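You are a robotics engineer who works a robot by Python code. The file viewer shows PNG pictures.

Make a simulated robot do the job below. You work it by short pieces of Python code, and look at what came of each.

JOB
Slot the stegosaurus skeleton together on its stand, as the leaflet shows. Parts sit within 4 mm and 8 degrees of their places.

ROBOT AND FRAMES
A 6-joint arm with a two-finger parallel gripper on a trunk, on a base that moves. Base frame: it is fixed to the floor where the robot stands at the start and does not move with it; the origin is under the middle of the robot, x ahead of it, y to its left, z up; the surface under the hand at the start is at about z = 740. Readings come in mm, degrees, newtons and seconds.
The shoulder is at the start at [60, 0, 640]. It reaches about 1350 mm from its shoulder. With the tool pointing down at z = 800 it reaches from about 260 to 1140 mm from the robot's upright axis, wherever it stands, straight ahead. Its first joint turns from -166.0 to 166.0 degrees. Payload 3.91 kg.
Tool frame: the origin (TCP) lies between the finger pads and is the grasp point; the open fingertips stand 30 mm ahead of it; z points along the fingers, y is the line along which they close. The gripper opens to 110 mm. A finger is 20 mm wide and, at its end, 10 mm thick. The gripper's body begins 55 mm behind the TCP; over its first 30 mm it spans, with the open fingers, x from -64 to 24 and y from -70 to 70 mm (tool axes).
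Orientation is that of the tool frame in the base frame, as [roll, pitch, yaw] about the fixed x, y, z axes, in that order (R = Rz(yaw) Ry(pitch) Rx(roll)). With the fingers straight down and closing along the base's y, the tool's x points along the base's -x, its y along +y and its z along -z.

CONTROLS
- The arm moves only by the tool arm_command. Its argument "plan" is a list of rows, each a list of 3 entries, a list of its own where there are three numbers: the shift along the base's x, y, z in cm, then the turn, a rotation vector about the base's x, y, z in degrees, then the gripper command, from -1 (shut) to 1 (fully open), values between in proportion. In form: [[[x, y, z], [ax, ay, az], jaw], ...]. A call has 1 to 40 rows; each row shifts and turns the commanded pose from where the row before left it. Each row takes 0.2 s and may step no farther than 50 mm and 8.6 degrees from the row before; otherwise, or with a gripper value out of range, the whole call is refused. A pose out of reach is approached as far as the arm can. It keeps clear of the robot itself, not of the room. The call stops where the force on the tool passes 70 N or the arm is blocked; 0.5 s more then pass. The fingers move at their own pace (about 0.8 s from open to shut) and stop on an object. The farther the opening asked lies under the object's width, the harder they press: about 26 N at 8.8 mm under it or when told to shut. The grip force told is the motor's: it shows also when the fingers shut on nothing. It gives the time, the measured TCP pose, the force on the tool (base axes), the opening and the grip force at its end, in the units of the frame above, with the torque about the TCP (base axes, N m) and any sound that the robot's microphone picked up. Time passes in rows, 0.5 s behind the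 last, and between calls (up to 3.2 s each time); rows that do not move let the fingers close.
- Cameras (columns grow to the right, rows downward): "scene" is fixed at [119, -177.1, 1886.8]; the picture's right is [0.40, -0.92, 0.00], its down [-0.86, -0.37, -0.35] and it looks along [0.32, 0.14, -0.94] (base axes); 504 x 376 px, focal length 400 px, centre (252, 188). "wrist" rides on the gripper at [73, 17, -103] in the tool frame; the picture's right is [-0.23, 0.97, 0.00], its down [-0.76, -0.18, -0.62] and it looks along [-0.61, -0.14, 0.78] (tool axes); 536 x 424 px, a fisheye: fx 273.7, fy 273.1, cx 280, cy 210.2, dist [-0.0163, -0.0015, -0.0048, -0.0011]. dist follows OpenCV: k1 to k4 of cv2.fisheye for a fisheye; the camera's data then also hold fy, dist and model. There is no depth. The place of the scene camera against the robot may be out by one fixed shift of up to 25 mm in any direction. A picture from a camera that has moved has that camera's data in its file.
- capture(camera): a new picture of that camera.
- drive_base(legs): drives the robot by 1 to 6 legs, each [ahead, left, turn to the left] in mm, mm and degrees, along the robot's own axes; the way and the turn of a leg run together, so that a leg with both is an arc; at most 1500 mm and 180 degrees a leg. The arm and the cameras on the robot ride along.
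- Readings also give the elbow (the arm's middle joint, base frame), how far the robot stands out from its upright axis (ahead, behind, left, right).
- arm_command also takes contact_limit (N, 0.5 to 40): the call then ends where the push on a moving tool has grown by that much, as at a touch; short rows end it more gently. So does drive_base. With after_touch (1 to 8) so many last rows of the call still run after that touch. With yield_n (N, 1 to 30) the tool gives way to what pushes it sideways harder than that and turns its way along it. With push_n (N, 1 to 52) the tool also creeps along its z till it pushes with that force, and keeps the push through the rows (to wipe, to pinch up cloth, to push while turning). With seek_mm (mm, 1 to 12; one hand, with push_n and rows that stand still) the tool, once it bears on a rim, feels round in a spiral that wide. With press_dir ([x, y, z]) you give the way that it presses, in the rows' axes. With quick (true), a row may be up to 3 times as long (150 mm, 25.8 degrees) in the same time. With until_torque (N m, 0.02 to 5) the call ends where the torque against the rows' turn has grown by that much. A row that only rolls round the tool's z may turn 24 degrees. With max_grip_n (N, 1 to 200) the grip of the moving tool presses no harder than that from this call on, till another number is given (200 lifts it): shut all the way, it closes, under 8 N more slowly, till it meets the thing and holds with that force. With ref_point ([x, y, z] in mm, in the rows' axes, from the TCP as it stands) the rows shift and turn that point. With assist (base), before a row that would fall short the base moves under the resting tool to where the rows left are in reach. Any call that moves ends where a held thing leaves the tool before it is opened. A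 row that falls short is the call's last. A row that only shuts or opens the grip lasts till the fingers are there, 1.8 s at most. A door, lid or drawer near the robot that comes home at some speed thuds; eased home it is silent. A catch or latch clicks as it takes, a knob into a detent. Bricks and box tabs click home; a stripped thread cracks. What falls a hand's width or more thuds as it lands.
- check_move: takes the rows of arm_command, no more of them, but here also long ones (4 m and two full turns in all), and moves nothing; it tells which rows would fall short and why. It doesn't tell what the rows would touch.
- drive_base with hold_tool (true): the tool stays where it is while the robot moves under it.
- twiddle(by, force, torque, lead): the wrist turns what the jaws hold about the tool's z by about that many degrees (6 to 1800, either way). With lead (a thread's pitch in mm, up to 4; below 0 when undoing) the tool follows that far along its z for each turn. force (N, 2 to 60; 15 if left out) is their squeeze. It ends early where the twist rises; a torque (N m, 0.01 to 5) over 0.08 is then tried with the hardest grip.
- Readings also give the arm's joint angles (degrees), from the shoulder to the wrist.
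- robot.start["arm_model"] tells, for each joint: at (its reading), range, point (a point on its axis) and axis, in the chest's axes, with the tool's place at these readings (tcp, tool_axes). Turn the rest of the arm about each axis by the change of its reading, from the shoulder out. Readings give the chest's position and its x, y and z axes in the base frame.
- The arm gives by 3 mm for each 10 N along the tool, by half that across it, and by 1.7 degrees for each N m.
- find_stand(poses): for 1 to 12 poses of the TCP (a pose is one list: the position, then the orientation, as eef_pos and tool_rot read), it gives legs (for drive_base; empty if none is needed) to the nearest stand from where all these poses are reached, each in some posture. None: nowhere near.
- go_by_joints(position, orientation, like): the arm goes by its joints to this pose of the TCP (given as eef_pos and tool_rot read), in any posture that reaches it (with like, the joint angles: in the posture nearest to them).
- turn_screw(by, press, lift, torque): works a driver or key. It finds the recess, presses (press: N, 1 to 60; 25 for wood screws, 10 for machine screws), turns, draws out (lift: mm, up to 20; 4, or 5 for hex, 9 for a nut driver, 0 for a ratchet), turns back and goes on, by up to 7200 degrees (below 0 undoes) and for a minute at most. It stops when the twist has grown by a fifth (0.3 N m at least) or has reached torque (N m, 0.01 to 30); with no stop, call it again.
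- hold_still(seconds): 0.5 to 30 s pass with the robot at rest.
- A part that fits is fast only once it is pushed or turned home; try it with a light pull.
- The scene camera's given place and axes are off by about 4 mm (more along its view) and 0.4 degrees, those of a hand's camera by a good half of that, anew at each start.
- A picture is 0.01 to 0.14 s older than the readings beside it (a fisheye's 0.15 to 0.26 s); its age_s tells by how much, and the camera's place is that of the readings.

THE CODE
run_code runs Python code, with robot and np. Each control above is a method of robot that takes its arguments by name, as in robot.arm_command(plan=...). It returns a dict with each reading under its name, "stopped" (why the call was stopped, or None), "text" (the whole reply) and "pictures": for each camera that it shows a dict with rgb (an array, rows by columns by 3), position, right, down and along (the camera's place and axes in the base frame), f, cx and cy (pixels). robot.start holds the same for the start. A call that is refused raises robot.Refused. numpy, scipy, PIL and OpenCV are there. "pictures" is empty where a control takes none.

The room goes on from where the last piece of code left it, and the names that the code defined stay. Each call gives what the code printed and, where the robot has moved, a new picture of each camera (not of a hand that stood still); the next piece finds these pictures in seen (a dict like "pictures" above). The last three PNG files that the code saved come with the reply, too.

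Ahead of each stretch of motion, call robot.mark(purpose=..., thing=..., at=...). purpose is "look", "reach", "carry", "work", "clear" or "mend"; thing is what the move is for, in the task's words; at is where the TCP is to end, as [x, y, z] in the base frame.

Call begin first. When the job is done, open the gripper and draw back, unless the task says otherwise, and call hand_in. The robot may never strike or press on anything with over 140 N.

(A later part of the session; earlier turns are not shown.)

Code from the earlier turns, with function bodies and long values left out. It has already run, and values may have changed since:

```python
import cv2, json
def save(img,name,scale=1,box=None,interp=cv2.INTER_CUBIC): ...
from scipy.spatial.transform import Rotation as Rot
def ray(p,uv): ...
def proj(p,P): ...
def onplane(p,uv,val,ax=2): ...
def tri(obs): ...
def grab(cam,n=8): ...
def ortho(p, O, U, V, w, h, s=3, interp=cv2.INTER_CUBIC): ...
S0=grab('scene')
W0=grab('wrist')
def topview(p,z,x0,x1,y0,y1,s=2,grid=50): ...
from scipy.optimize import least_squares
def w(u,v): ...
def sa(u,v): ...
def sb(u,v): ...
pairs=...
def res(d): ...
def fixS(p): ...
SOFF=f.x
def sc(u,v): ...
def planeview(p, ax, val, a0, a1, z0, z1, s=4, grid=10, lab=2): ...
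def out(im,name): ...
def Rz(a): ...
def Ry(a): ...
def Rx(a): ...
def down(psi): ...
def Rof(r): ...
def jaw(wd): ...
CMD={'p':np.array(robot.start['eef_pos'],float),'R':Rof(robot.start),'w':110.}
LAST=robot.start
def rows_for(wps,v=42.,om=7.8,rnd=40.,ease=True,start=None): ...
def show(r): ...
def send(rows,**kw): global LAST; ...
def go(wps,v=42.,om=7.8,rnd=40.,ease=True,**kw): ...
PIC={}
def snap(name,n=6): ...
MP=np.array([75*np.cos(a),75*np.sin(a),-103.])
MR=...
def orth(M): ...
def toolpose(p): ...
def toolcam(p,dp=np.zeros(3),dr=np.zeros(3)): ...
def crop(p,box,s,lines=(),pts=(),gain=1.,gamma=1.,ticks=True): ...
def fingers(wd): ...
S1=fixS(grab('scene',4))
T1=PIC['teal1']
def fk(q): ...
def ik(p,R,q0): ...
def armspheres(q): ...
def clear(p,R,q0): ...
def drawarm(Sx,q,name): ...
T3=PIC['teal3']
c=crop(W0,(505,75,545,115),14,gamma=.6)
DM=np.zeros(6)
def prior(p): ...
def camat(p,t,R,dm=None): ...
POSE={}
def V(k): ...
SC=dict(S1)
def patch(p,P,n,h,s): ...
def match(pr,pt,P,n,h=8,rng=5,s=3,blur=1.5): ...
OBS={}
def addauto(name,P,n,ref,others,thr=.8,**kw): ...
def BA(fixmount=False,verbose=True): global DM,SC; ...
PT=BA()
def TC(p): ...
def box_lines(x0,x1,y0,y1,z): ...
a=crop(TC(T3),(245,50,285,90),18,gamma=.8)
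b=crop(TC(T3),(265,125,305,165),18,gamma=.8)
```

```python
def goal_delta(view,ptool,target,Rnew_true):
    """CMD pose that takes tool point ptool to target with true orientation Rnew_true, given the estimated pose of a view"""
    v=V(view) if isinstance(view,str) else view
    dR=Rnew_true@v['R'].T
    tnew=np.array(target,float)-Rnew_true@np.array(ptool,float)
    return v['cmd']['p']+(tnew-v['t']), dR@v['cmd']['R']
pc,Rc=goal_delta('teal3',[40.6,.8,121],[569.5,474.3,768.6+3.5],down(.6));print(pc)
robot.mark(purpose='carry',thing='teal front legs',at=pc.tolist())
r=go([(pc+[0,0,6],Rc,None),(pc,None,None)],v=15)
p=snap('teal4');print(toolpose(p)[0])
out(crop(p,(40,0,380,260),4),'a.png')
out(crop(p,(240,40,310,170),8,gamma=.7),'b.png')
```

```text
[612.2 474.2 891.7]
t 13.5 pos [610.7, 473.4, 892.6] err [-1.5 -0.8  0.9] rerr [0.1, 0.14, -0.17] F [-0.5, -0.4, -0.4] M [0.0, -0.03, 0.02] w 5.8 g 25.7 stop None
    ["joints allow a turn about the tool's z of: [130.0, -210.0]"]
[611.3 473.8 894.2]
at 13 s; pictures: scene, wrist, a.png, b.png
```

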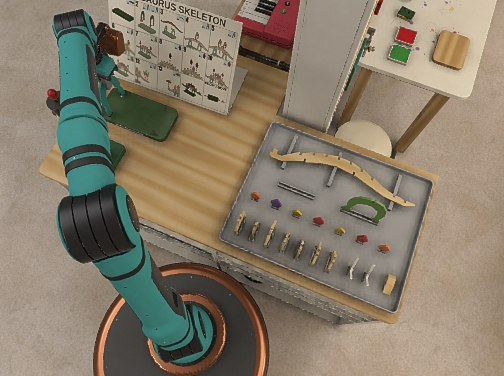

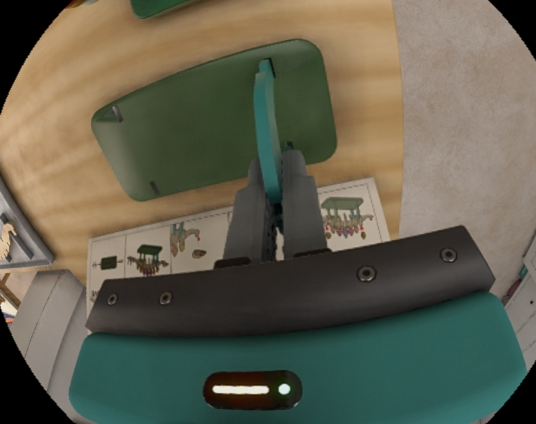

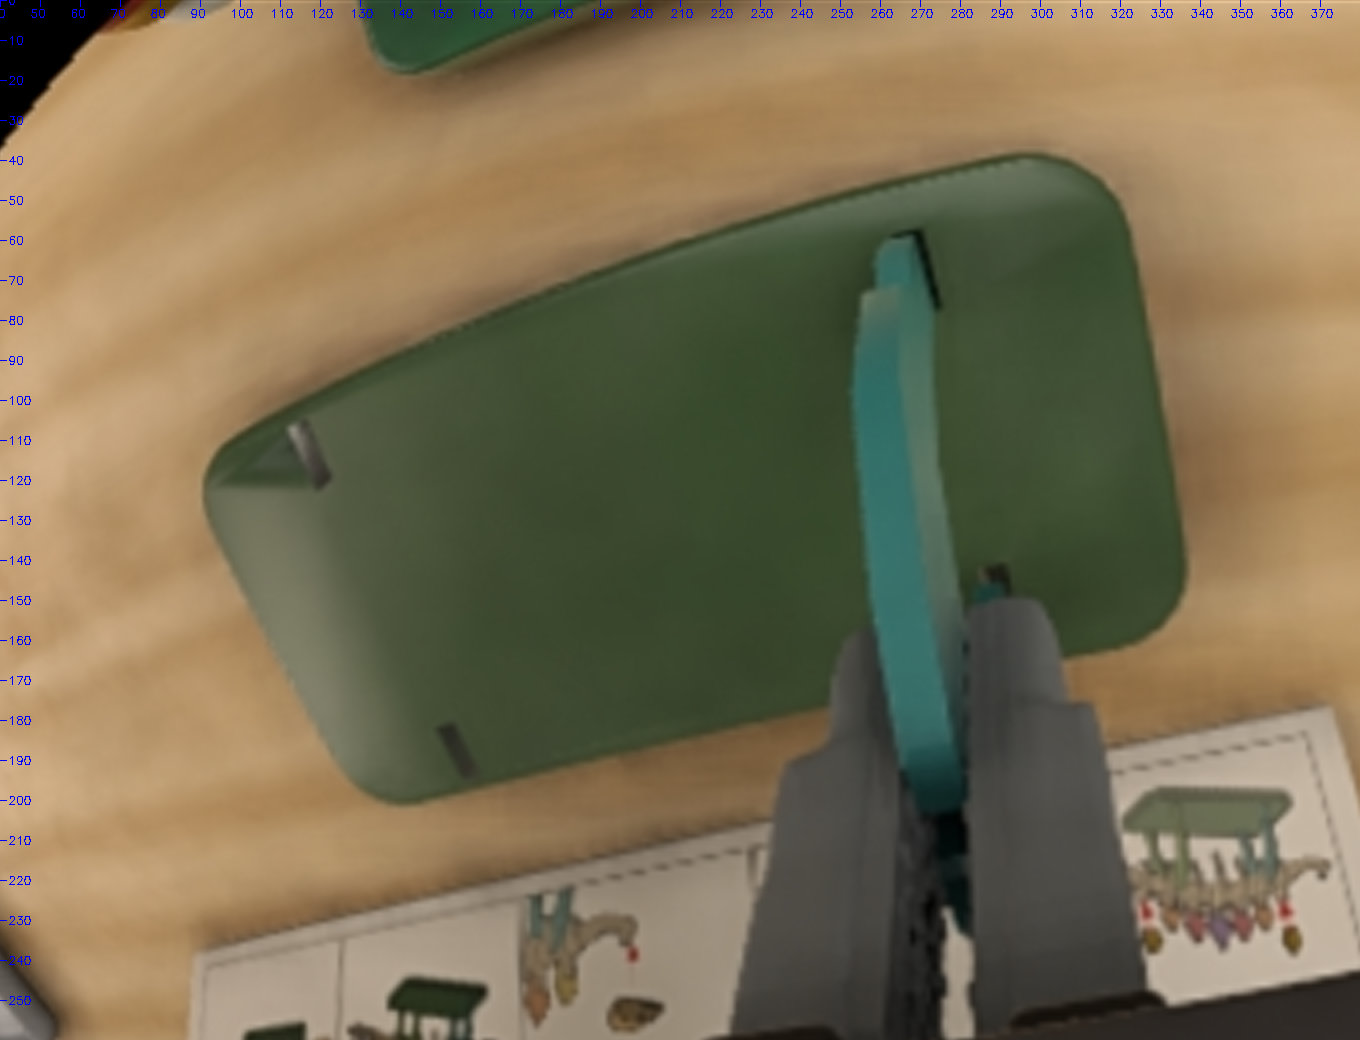

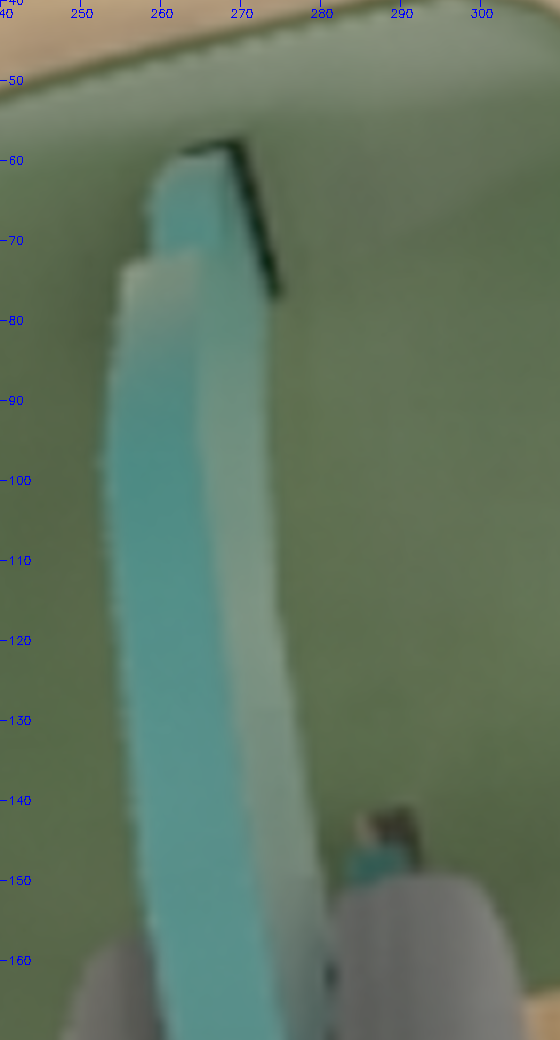

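```python
T4=PIC['teal4']
a=crop(TC(T4),(250,48,286,84),20,gamma=.7);b=crop(TC(T4),(270,126,306,162),20,gamma=.7)
out(np.concatenate([a,b],1),'a.png')
for nm,uvs in {'slotN':[(263.2,58.8),(270.5,57.2),(275.7,77.0)],'slotF':[(284.3,142),(291.6,140.7)]}.items():
    print(nm,onplane(TC(T4),uvs,124.6).round(2).tolist())
print('footN',onplane(TC(T4),[(261.3,60),(268.4,58.6),(273.5,77.5)],121).round(2).tolist(),'footF',onplane(TC(T4),[(283.5,146.7),(290.2,145.5)],121).round(2).tolist())
```

```text
slotN [[49.43, -0.65, 124.6], [49.35, 5.34, 124.6], [31.69, 5.46, 124.6]]
slotF [[-28.79, -0.86, 124.6], [-28.96, 5.85, 124.6]]
footN [[49.18, -2.05, 121.0], [48.96, 3.66, 121.0], [32.33, 3.84, 121.0]] footF [[-31.61, -2.28, 121.0], [-31.76, 3.84, 121.0]]
at 13 s; pictures: a.png
```

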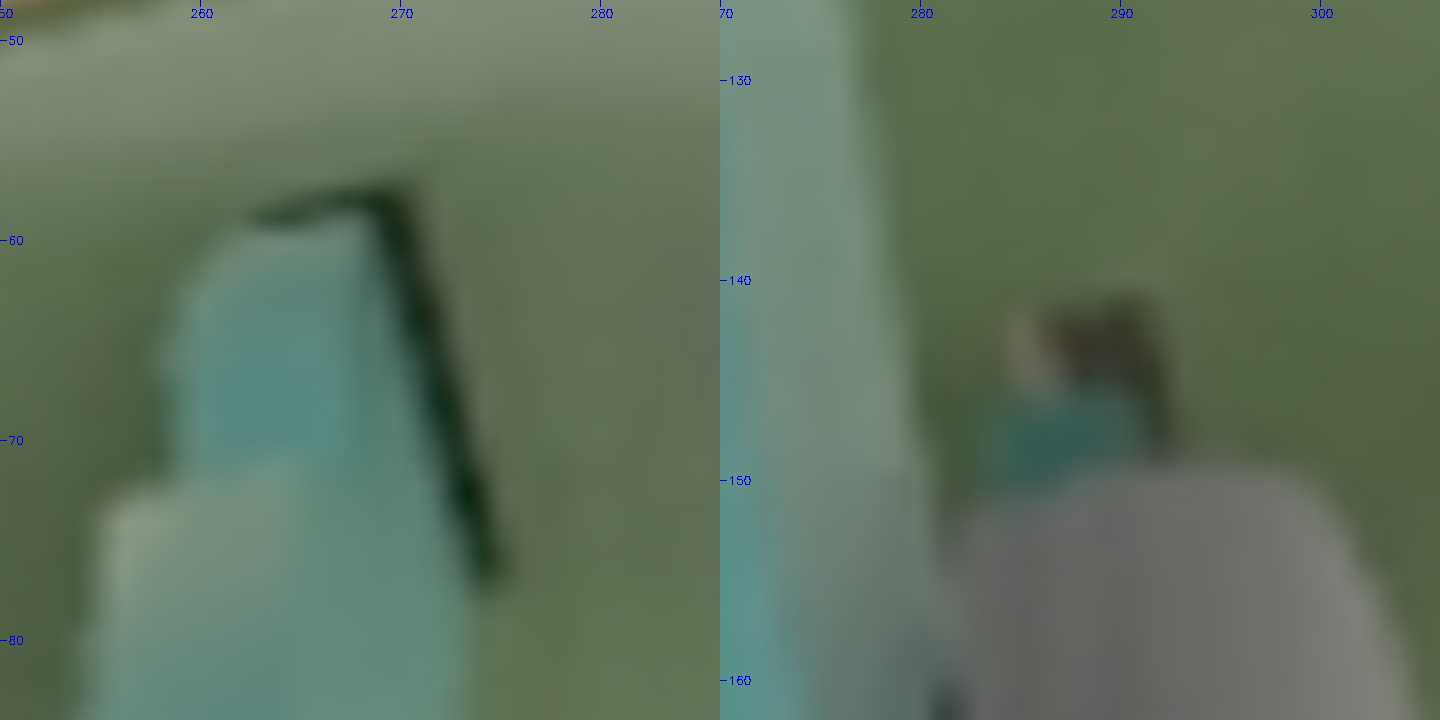

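```python
def steps(d,n,j=None): return [[list(map(float,np.array(d)/10/n)),[0,0,0],jaw(CMD['w']) if j is None else j]]*n
robot.mark(purpose='carry',thing='teal front legs',at=[611,475,866])
r=send(steps([.2,1.4,-1.5],1)+steps([0,0,-2],1)+steps([0,0,-9],5)+steps([0,0,-18],6),contact_limit=7)
p=snap('teal5');print(toolpose(p)[0])
out(crop(p,(240,40,310,170),8,gamma=.7),'b.png')
```

```text
t 15.4 pos [610.6, 476.3, 887.9] err [0. 0. 0.] rerr [0.0, 0.14, -0.17] F [-0.4, 0.7, 2.5] M [0.01, -0.05, -0.01] w 5.8 g 26.1 stop stopped in row 7: the force on the tool changed by as much as was asked; the commanded pose now lies on the row's line, as far along as the tool got
    ["joints allow a turn about the tool's z of: [130.0, -210.0]", "stopped in row 7: the force on the tool changed by as much as was asked; the commanded pose now lies on the row's line, as far along as the tool got"]
[612.5 476.8 888.7]
at 15 s; pictures: scene, wrist, b.png
```

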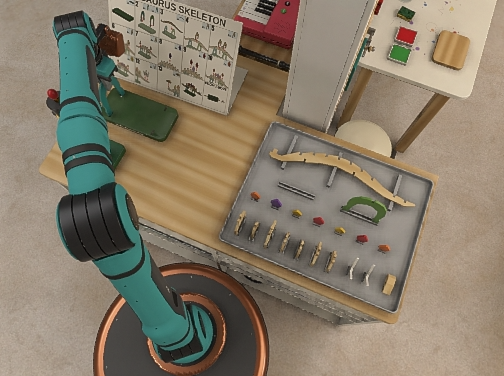

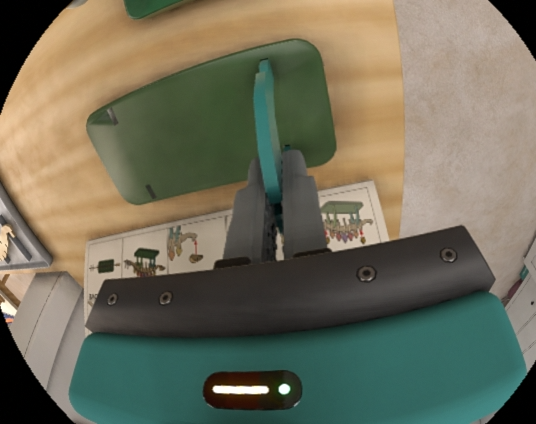

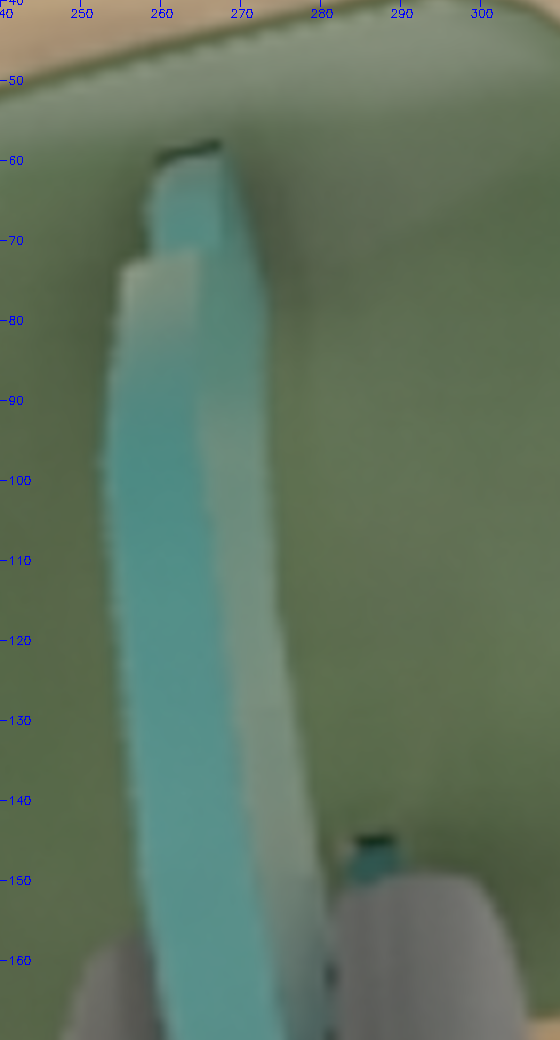

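```python
T5=PIC['teal5']
a=crop(TC(T5),(250,48,286,84),20,gamma=.7);b=crop(TC(T5),(270,126,306,162),20,gamma=.7)
out(np.concatenate([a,b],1),'a.png')
# relative motion from the picture: stand features
OBS['NR']['teal4']=match(V('teal3'),V('teal4'),PT['NR'],[0,0,1],h=13)[0];OBS['FR']['teal4']=match(V('teal3'),V('teal4'),PT['FR'],[0,0,1],h=13)[0]
OBS['NR']['teal5']=match(V('teal3'),V('teal5'),PT['NR'],[0,0,1],h=13)[0];OBS['FR']['teal5']=match(V('teal3'),V('teal5'),PT['FR'],[0,0,1],h=13)[0]
for i,P in enumerate([(556,507,768),(668,507,768),(666,284,768)]):
    print(addauto('sc%d'%i,P,[0,0,1],'teal4',['teal5']+(['teal3'] if i!=1 else []),h=14))
PT=BA()
for k in['teal3','teal4','teal5']:
    v=V(k);print(k,v['t'].round(2).tolist(),(v['R'].T@(PT['NL']-v['t'])).round(2).tolist(),(v['R'].T@(PT['NR']-v['t'])).round(2).tolist())
print(PT['NL'],PT['NR'],PT['FR'])
```

```text
['teal4', 'teal5', 'teal3']
['teal4', 'teal5']
['teal4', 'teal5', 'teal3']
mount [-0.48, 0.87, -0.01, -0.11, -0.18, -0.17] scene [20.51, -20.52, -8.25, -0.18, -0.09, -0.03]
start [0.68, 0.6, 0.13] [0.01, 0.01, 0.04] rms 0.12 11
teal0 [-1.04, 0.91, -0.25] [0.06, 0.27, -0.07] rms 0.08 11
teal1 [-0.64, 1.12, 0.8] [-0.01, 0.18, -0.13] rms 0.07 11
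teal3 [-1.77, 0.16, 1.01] [0.2, 0.02, -0.08] rms 0.1 5
teal4 [-1.38, -0.48, 2.53] [0.02, 0.21, -0.22] rms 0.19 5
teal5 [0.64, -0.37, -0.21] [-0.02, 0.15, -0.19] rms 0.19 5
teal3 [614.23, 498.16, 916.01] [44.19, -23.82, 147.65] [48.52, -175.75, 147.71]
teal4 [610.78, 473.71, 894.22] [40.42, 1.71, 126.05] [46.14, -150.18, 126.88]
teal5 [611.24, 475.93, 887.69] [41.05, -0.43, 119.48] [46.84, -152.31, 120.39]
[570.  474.9 768.3] [565.4 323.  767.7] [656.7 324.7 767.6]
at 15 s; pictures: a.png
```

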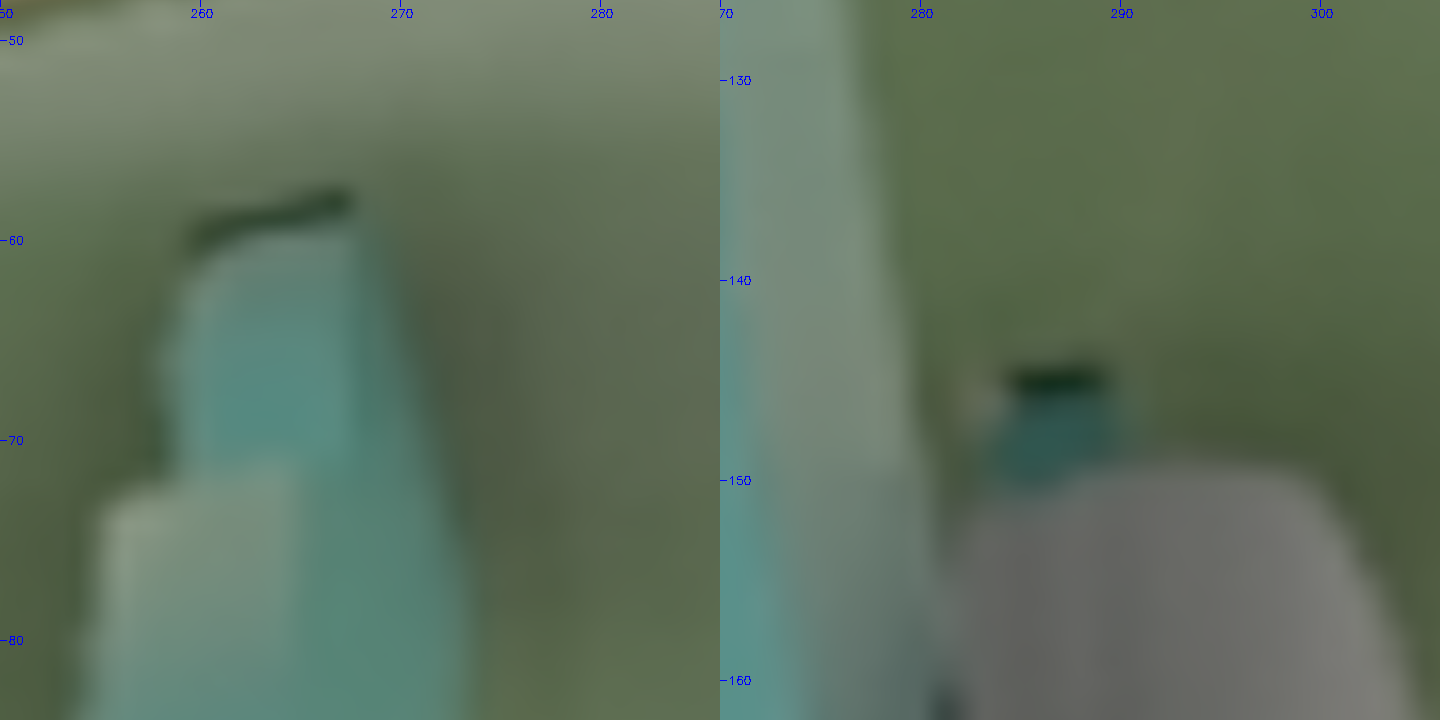

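```python
robot.mark(purpose='work',thing='teal front legs',at=[610.5,475,868])
r=send(steps([-.4,-1.5,0],6)+steps([0,0,0],2),push_n=3)
p=snap('teal6');print(toolpose(p)[0])
a=crop(TC(p),(250,48,286,84),20,gamma=.7);b=crop(TC(p),(270,126,306,162),20,gamma=.7)
out(np.concatenate([a,b],1),'a.png')
```

```text
t 17.4 pos [611.9, 475.1, 882.3] err [0. 0. 0.] rerr [0.3, -0.06, -0.17] F [-0.1, 2.6, 0.5] M [0.22, 0.06, -0.01] w 5.8 g 26.2 stop None
    ['mean force: [-0.05, 1.56, 0.16]', "joints allow a turn about the tool's z of: [130.0, -210.0]"]
[611.7 475.  885.1]
at 17 s; pictures: scene, wrist, a.png
```

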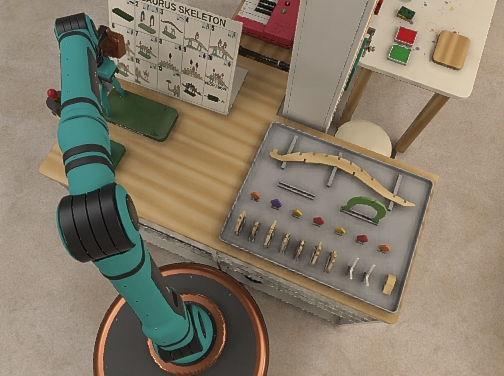

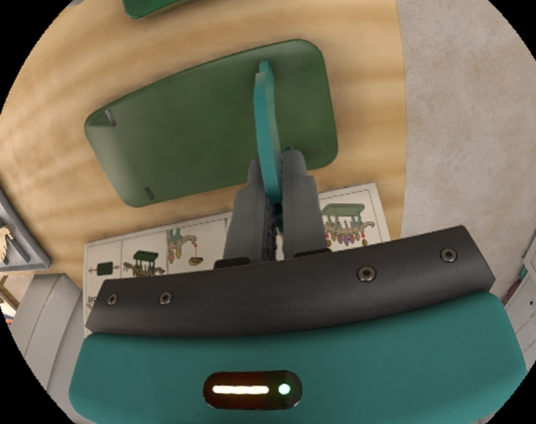

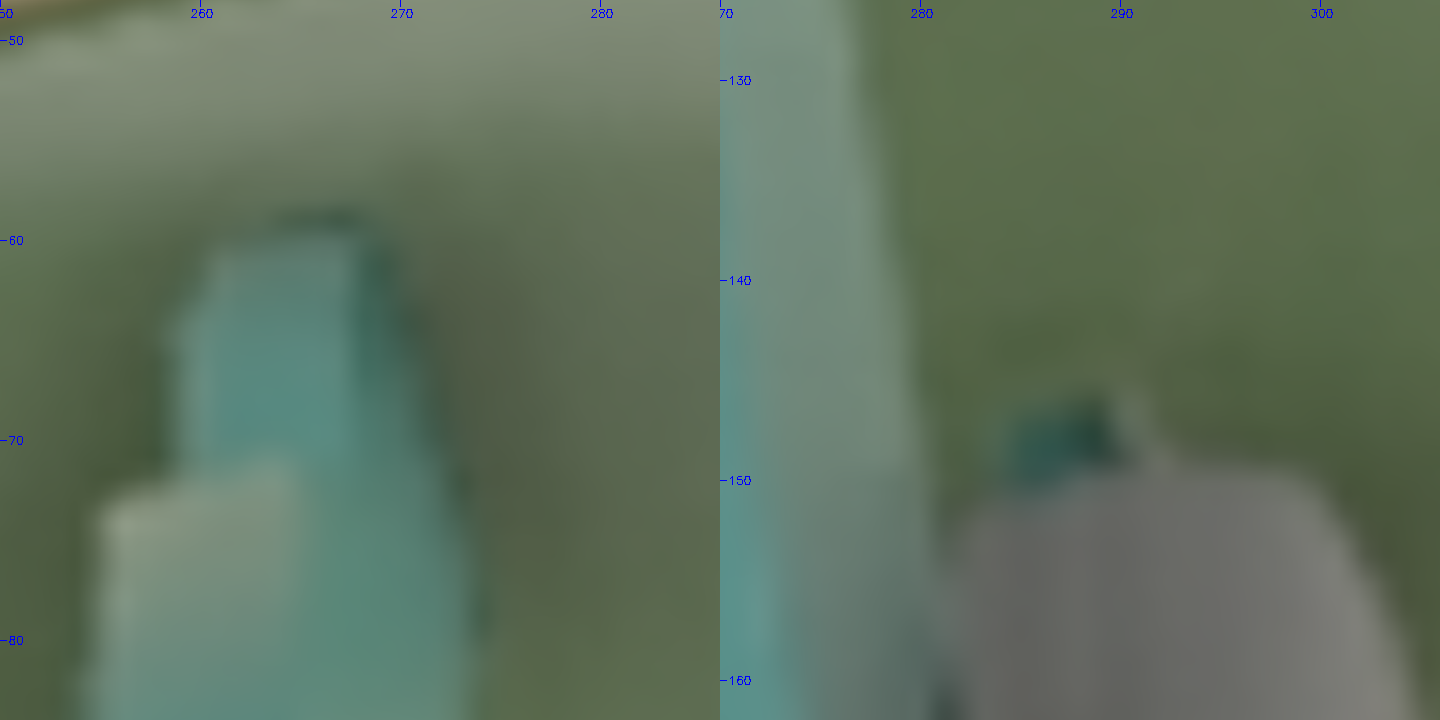

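```python
r=send(steps([0,.7,-2],1)+steps([0,0,-26],9),contact_limit=12)
p=snap('teal7');print(toolpose(p)[0])
a=crop(TC(p),(250,48,286,84),20,gamma=.7);b=crop(TC(p),(270,126,306,162),20,gamma=.7)
out(np.concatenate([a,b],1),'a.png')
```

```text
t 19.5 pos [611.4, 475.7, 871.6] err [0. 0. 0.] rerr [0.01, -0.06, -0.07] F [0.2, -0.8, 2.1] M [-0.06, -0.02, 0.01] w 5.8 g 25.6 stop stopped in row 8: the force on the tool changed by as much as was asked; the commanded pose now lies on the row's line, as far along as the tool got
    ["joints allow a turn about the tool's z of: [130.0, -210.0]", "stopped in row 8: the force on the tool changed by as much as was asked; the commanded pose now lies on the row's line, as far along as the tool got"]
[612.1 476.2 872.2]
at 19 s; pictures: scene, wrist, a.png
```

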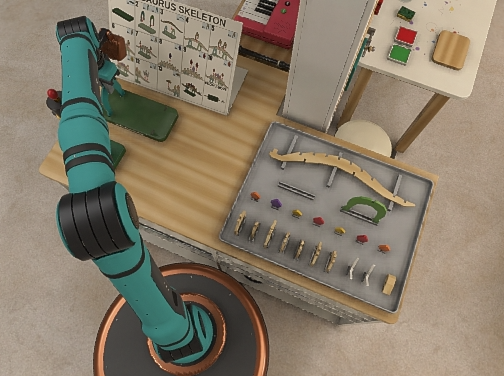

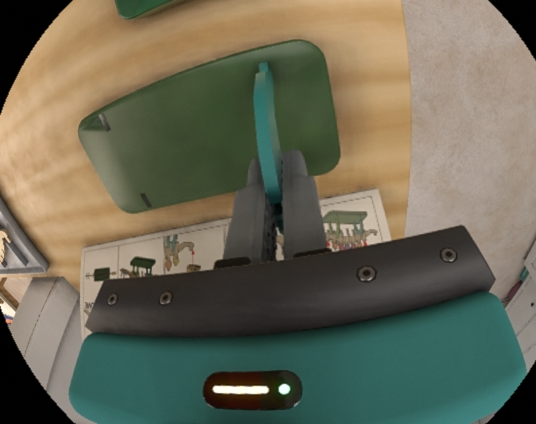

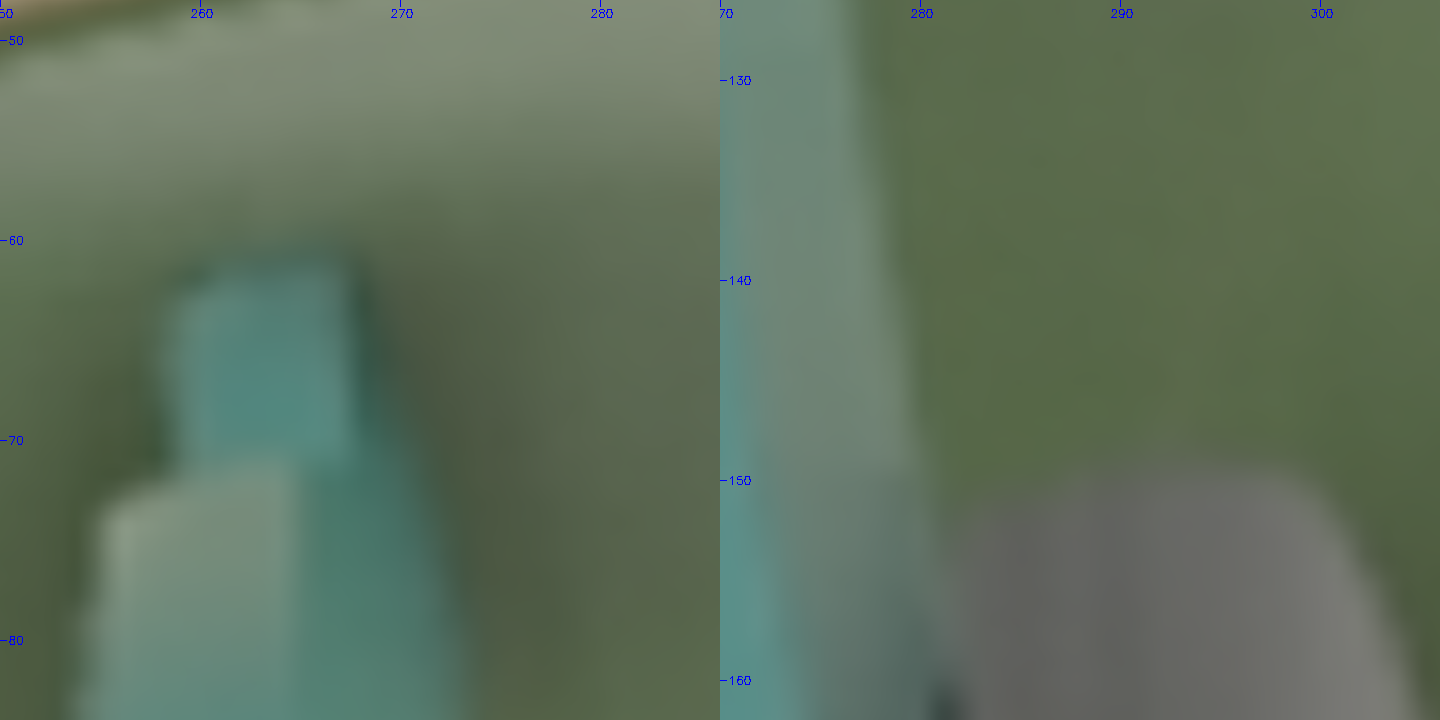

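```python
r=send(steps([0,0,0],4),push_n=20)
p=snap('teal8',3);print(toolpose(p)[0])
a=crop(TC(p),(250,48,286,84),20,gamma=.7);b=crop(TC(p),(255,180,291,216),20,gamma=.7)
out(np.concatenate([a,b],1),'a.png')
```

```text
t 20.4 pos [611.2, 474.9, 869.6] err [0. 0. 0.] rerr [0.31, -0.06, 0.03] F [-1.3, 1.4, 19.5] M [0.06, 0.08, 0.03] w 5.8 g 26.2 stop None
    ['mean force: [-0.48, 0.1, 12.87]', "joints allow a turn about the tool's z of: [130.0, -210.0]"]
[613.3 476.  870.6]
at 20 s; pictures: scene, wrist, a.png
```

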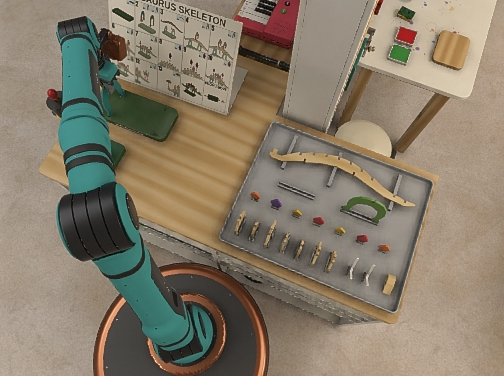

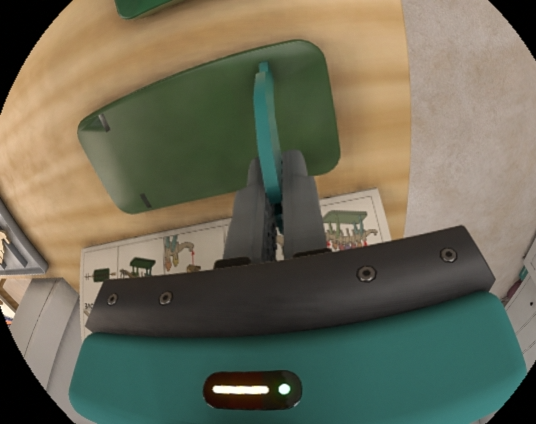

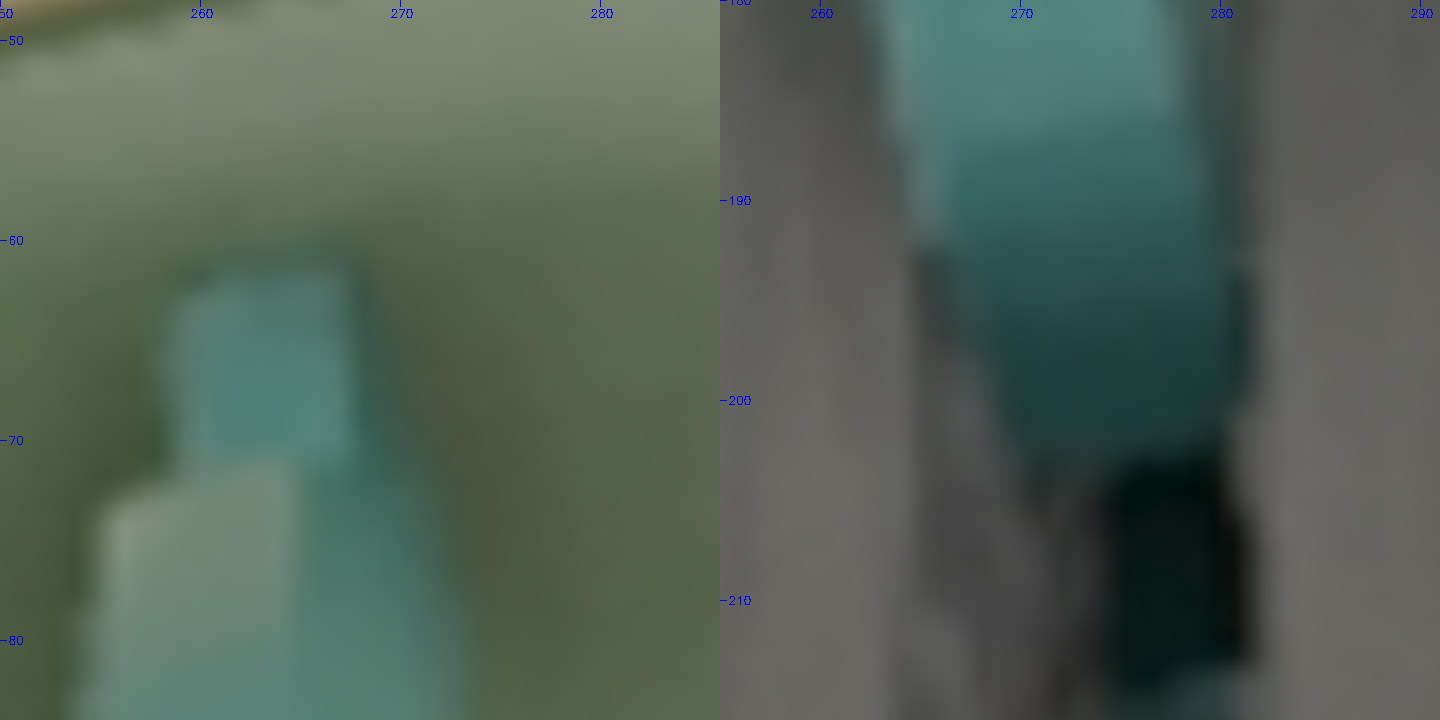

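```python
def resync(g=.8):
    r=LAST;F=np.array(r['wrist_force']);
    CMD['p']=CMD['p']+g*(np.array(r['eef_pos'])-CMD['p'])
    e=Rot.from_matrix(Rof(r)@CMD['R'].T).as_rotvec();CMD['R']=Rot.from_rotvec(.5*g*e).as_matrix()@CMD['R']
print(onplane(SC,[sb(818,455),sb(455,329)],569,0), onplane(V('teal0'),[(302.3,197)],755), onplane(V('teal0'),[(265.3,49.3)],755))
CMD['p']=CMD['p']-[0,0,5.]
robot.mark(purpose='clear',thing='teal front legs',at=[611,475,935])
c=CMD['p'].copy()
rows=steps([0,0,4.5],1)+steps([0,0,0],1,jaw(22))
st=dict(p=c+[0,0,4.5],R=CMD['R'],w=22.)
rows2,_=rows_for([([611,475,940],None,30),([600,330,950],None,30)],start=st,rnd=20)
rows3,_=rows_for([([611,475,940],None,30),([568.5,-367,955],down(-90),32),([568.5,-367,925],None,32)],start=st,rnd=22)
n0=4
send(rows+rows3[:n0]) if False else None
robot.mark(purpose='reach',thing='green hind legs',at=[568.5,-367,925])
r=send(rows+rows3)
p=snap('green0');print(toolpose(p)[0])
out(crop(p,(0,0,536,300),2.7),'a.png')
out(crop(p,(220,20,340,220),6),'b.png')
```

```text
[[ 569.  -357.2  896.4]
 [ 569.  -158.6  874.8]] [[ 569.1 -300.9  755. ]] [[ 568.1 -111.1  755. ]]
t 27.4 pos [565.1, -364.9, 923.9] err [-3.4  2.1 -1.1] rerr [0.1, 0.2, 0.0] F [0.3, 0.4, 0.4] M [0.01, 0.0, 0.03] w 30.9 g 0.2 stop None
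    ["joints allow a turn about the tool's z of: [110.0, -220.0]"]
[ 566.8 -365.   924.4]
at 27 s; pictures: scene, wrist, a.png, b.png
```

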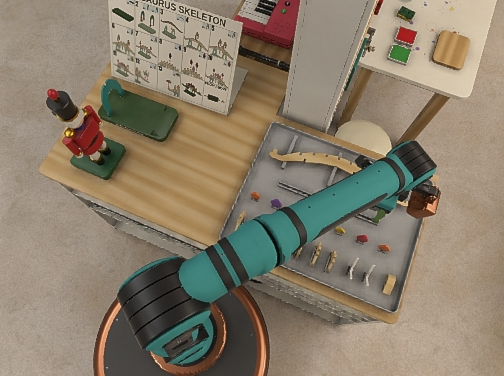

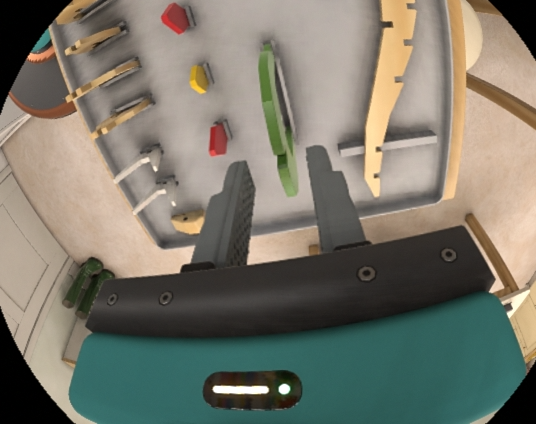

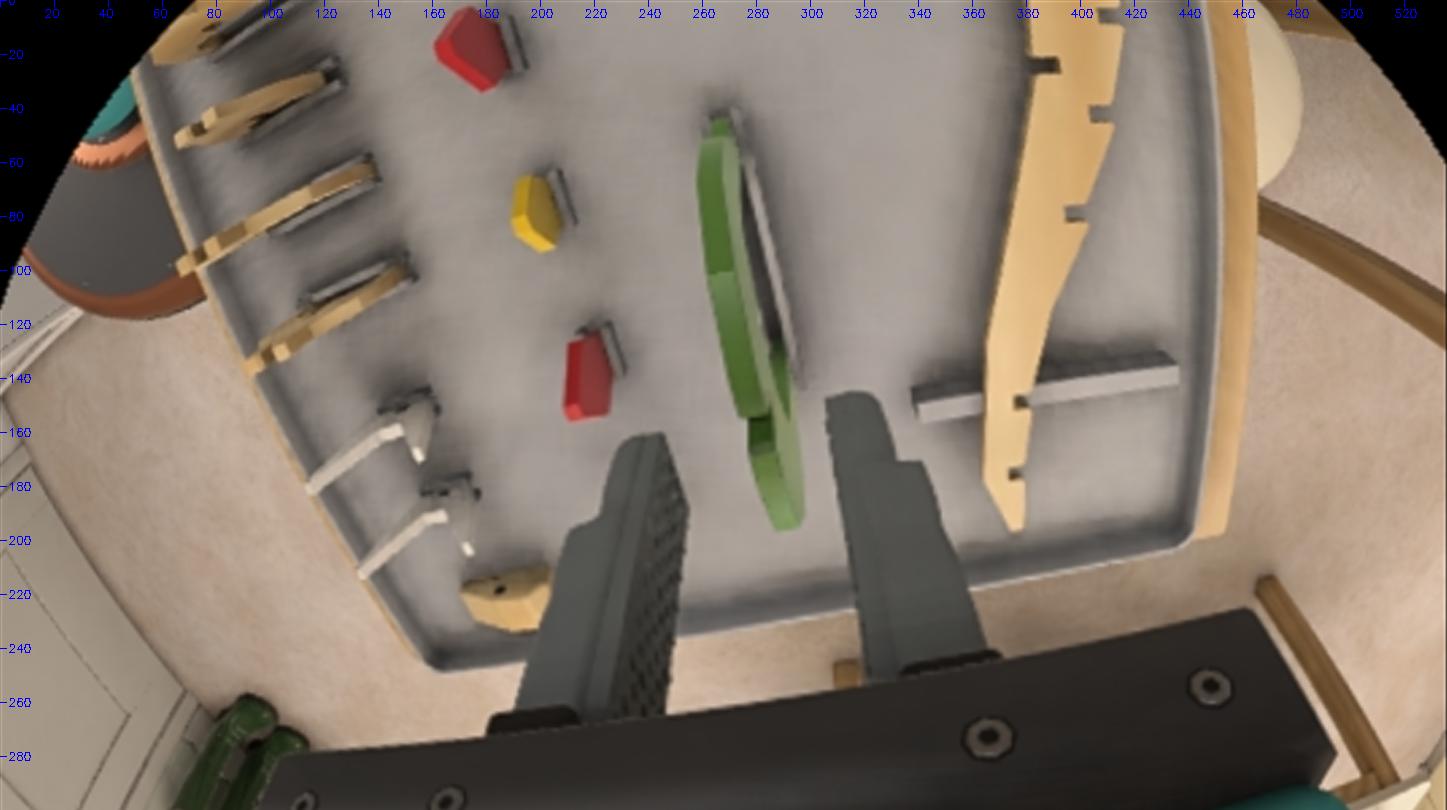

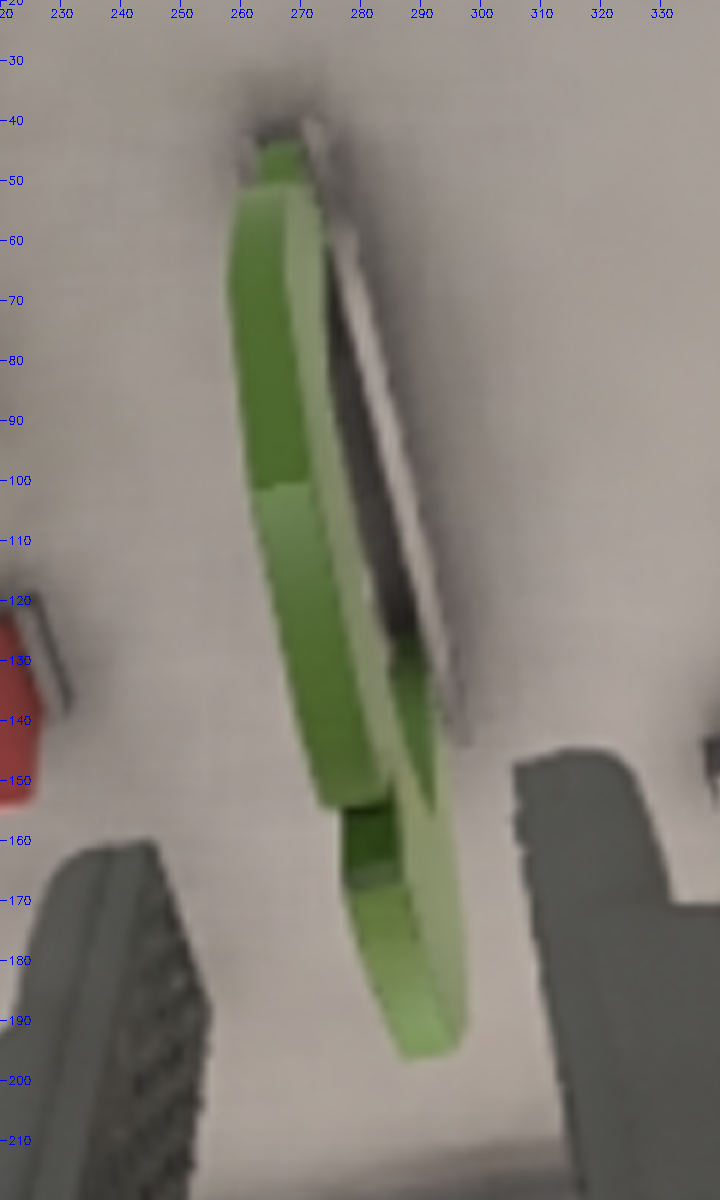

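```python
G0=V('green0');print(G0['t'])
f_=onplane(G0,[(266.5,43.5)],752)[0];g_=onplane(G0,[(287,124.5)],752)[0];print(f_,g_)
for z in(885,890,895,900): print(z,onplane(G0,[(277.8,154.3),(282,168)],z).round(1).tolist())
print(onplane(V('teal0'),[(265.3,49.3),(283,117.2)],752), onplane(V('teal0'),[(273.3,131.9),(276.7,144)],875))
out(np.concatenate([topview(G0,767,620,750,-520,-240,5,20),topview(V('teal0'),767,620,750,-520,-240,5,20)]),'b.png')
```

```text
[ 565.8 -364.9  924.1]
[ 567.7 -305.6  752. ] [ 567.9 -395.2  752. ]
885 [[566.5, -362.5, 885.0], [566.9, -372.0, 885.0]]
890 [[567.1, -360.0, 890.0], [567.5, -369.2, 890.0]]
895 [[567.7, -357.6, 895.0], [568.1, -366.4, 895.0]]
900 [[568.3, -355.1, 900.0], [568.7, -363.6, 900.0]]
[[ 567.9 -111.3  752. ]
 [ 568.3 -190.4  752. ]] [[ 568.3 -157.3  875. ]
 [ 568.5 -166.5  875. ]]
at 27 s; pictures: b.png
```

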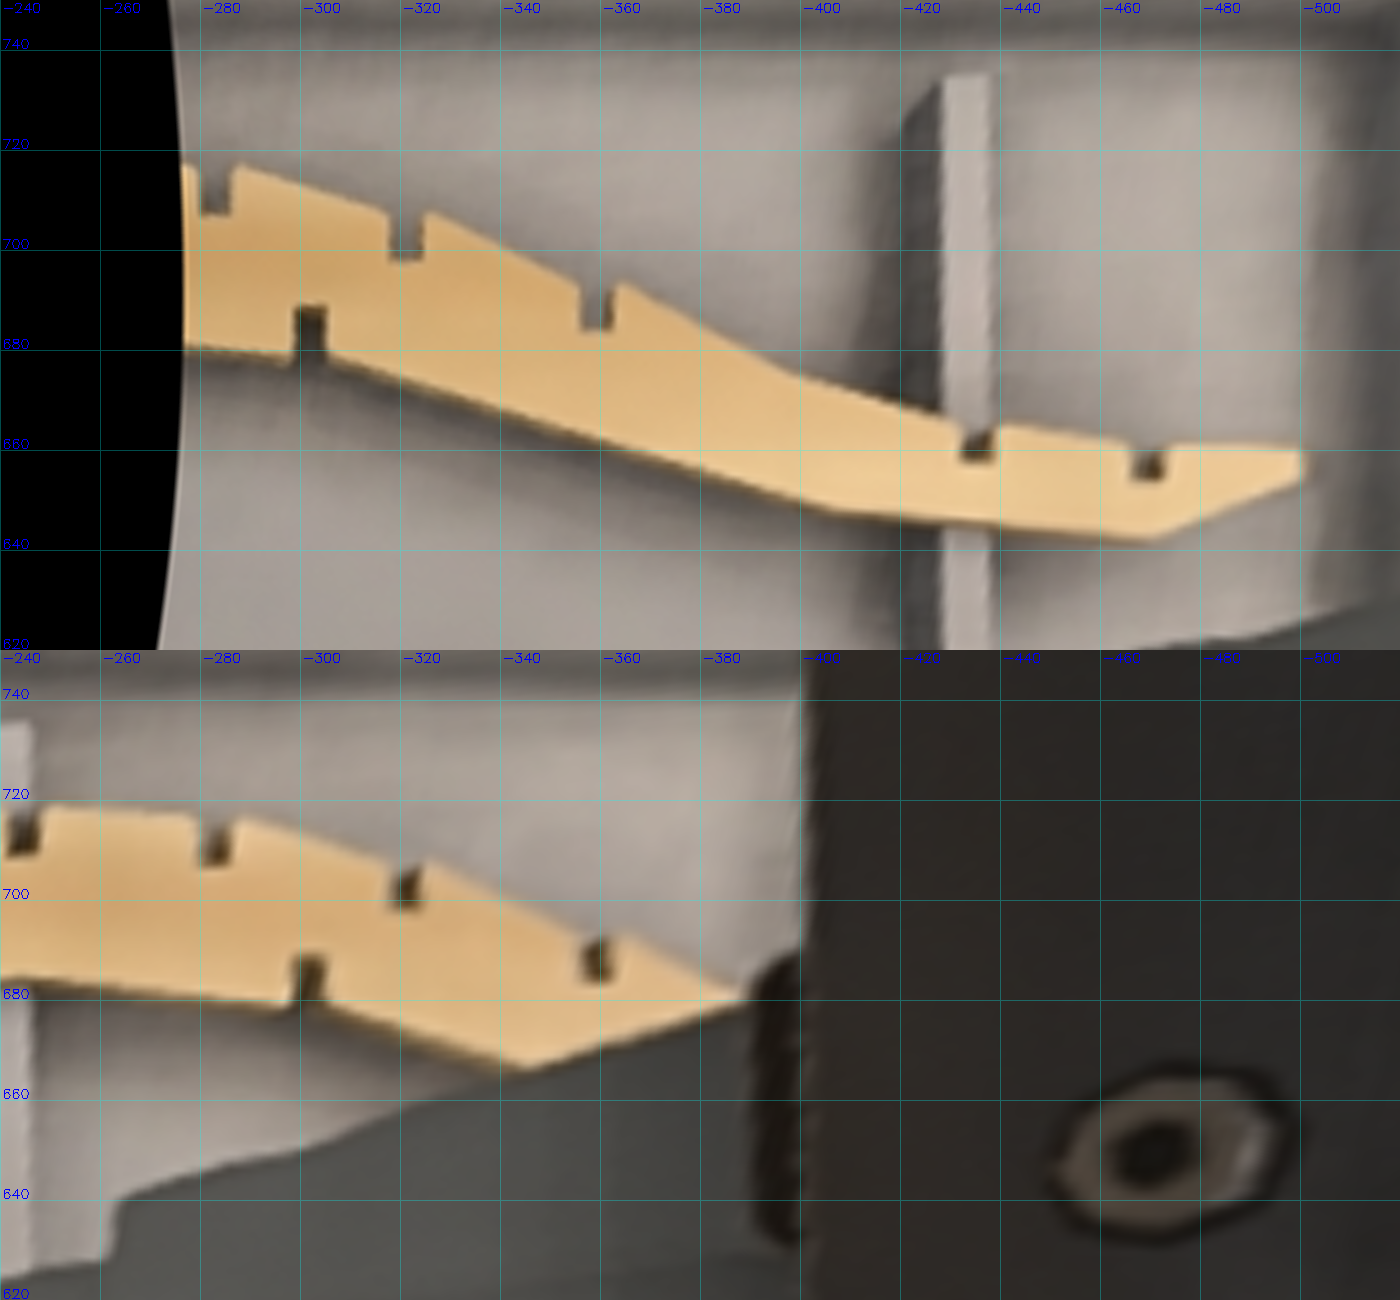

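```python
def sync(view):
    v=V(view);CMD['p']=v['t'].copy();CMD['R']=v['R'].copy()
sync('green0')
robot.mark(purpose='reach',thing='green hind legs',at=[567.8,-361,887])
rows,ps=rows_for([([567.8,-361,905],down(-90),26),([567.8,-361,887],None,20)],v=22)
r=send(rows+steps([0,0,0],1,-1))
assert 4<r['width']<8
robot.mark(purpose='carry',thing='green hind legs',at=[611,322,917])
r=go([([567.8,-361,945],None,None),([605,240,950],down(.6),None),([611,322,945],None,None),([611,322,917],None,None)],rnd=22)
p=snap('green1');print(toolpose(p)[0])
out(crop(p,(100,0,536,260),3.2),'a.png')
out(crop(TC(p),(240,40,310,170),8,gamma=.7),'b.png')
```

```text
t 29.2 pos [569.8, -361.3, 885.9] err [ 2.  -0.3 -1.1] rerr [0.2, -0.1, -0.0] F [-0.2, -0.2, 1.8] M [0.04, 0.08, 0.0] w 5.9 g 26.3 stop None
    ["joints allow a turn about the tool's z of: [110.0, -220.0]"]
t 34.8 pos [611.1, 322.2, 914.3] err [ 0.1  0.2 -2.7] rerr [0.1, 0.2, -0.2] F [-1.0, 0.5, -0.2] M [-0.02, -0.01, -0.01] w 5.9 g 25.7 stop None
    ["joints allow a turn about the tool's z of: [140.0, -200.0]"]
[613.2 320.4 916.1]
at 35 s; pictures: scene, wrist, a.png, b.png
```

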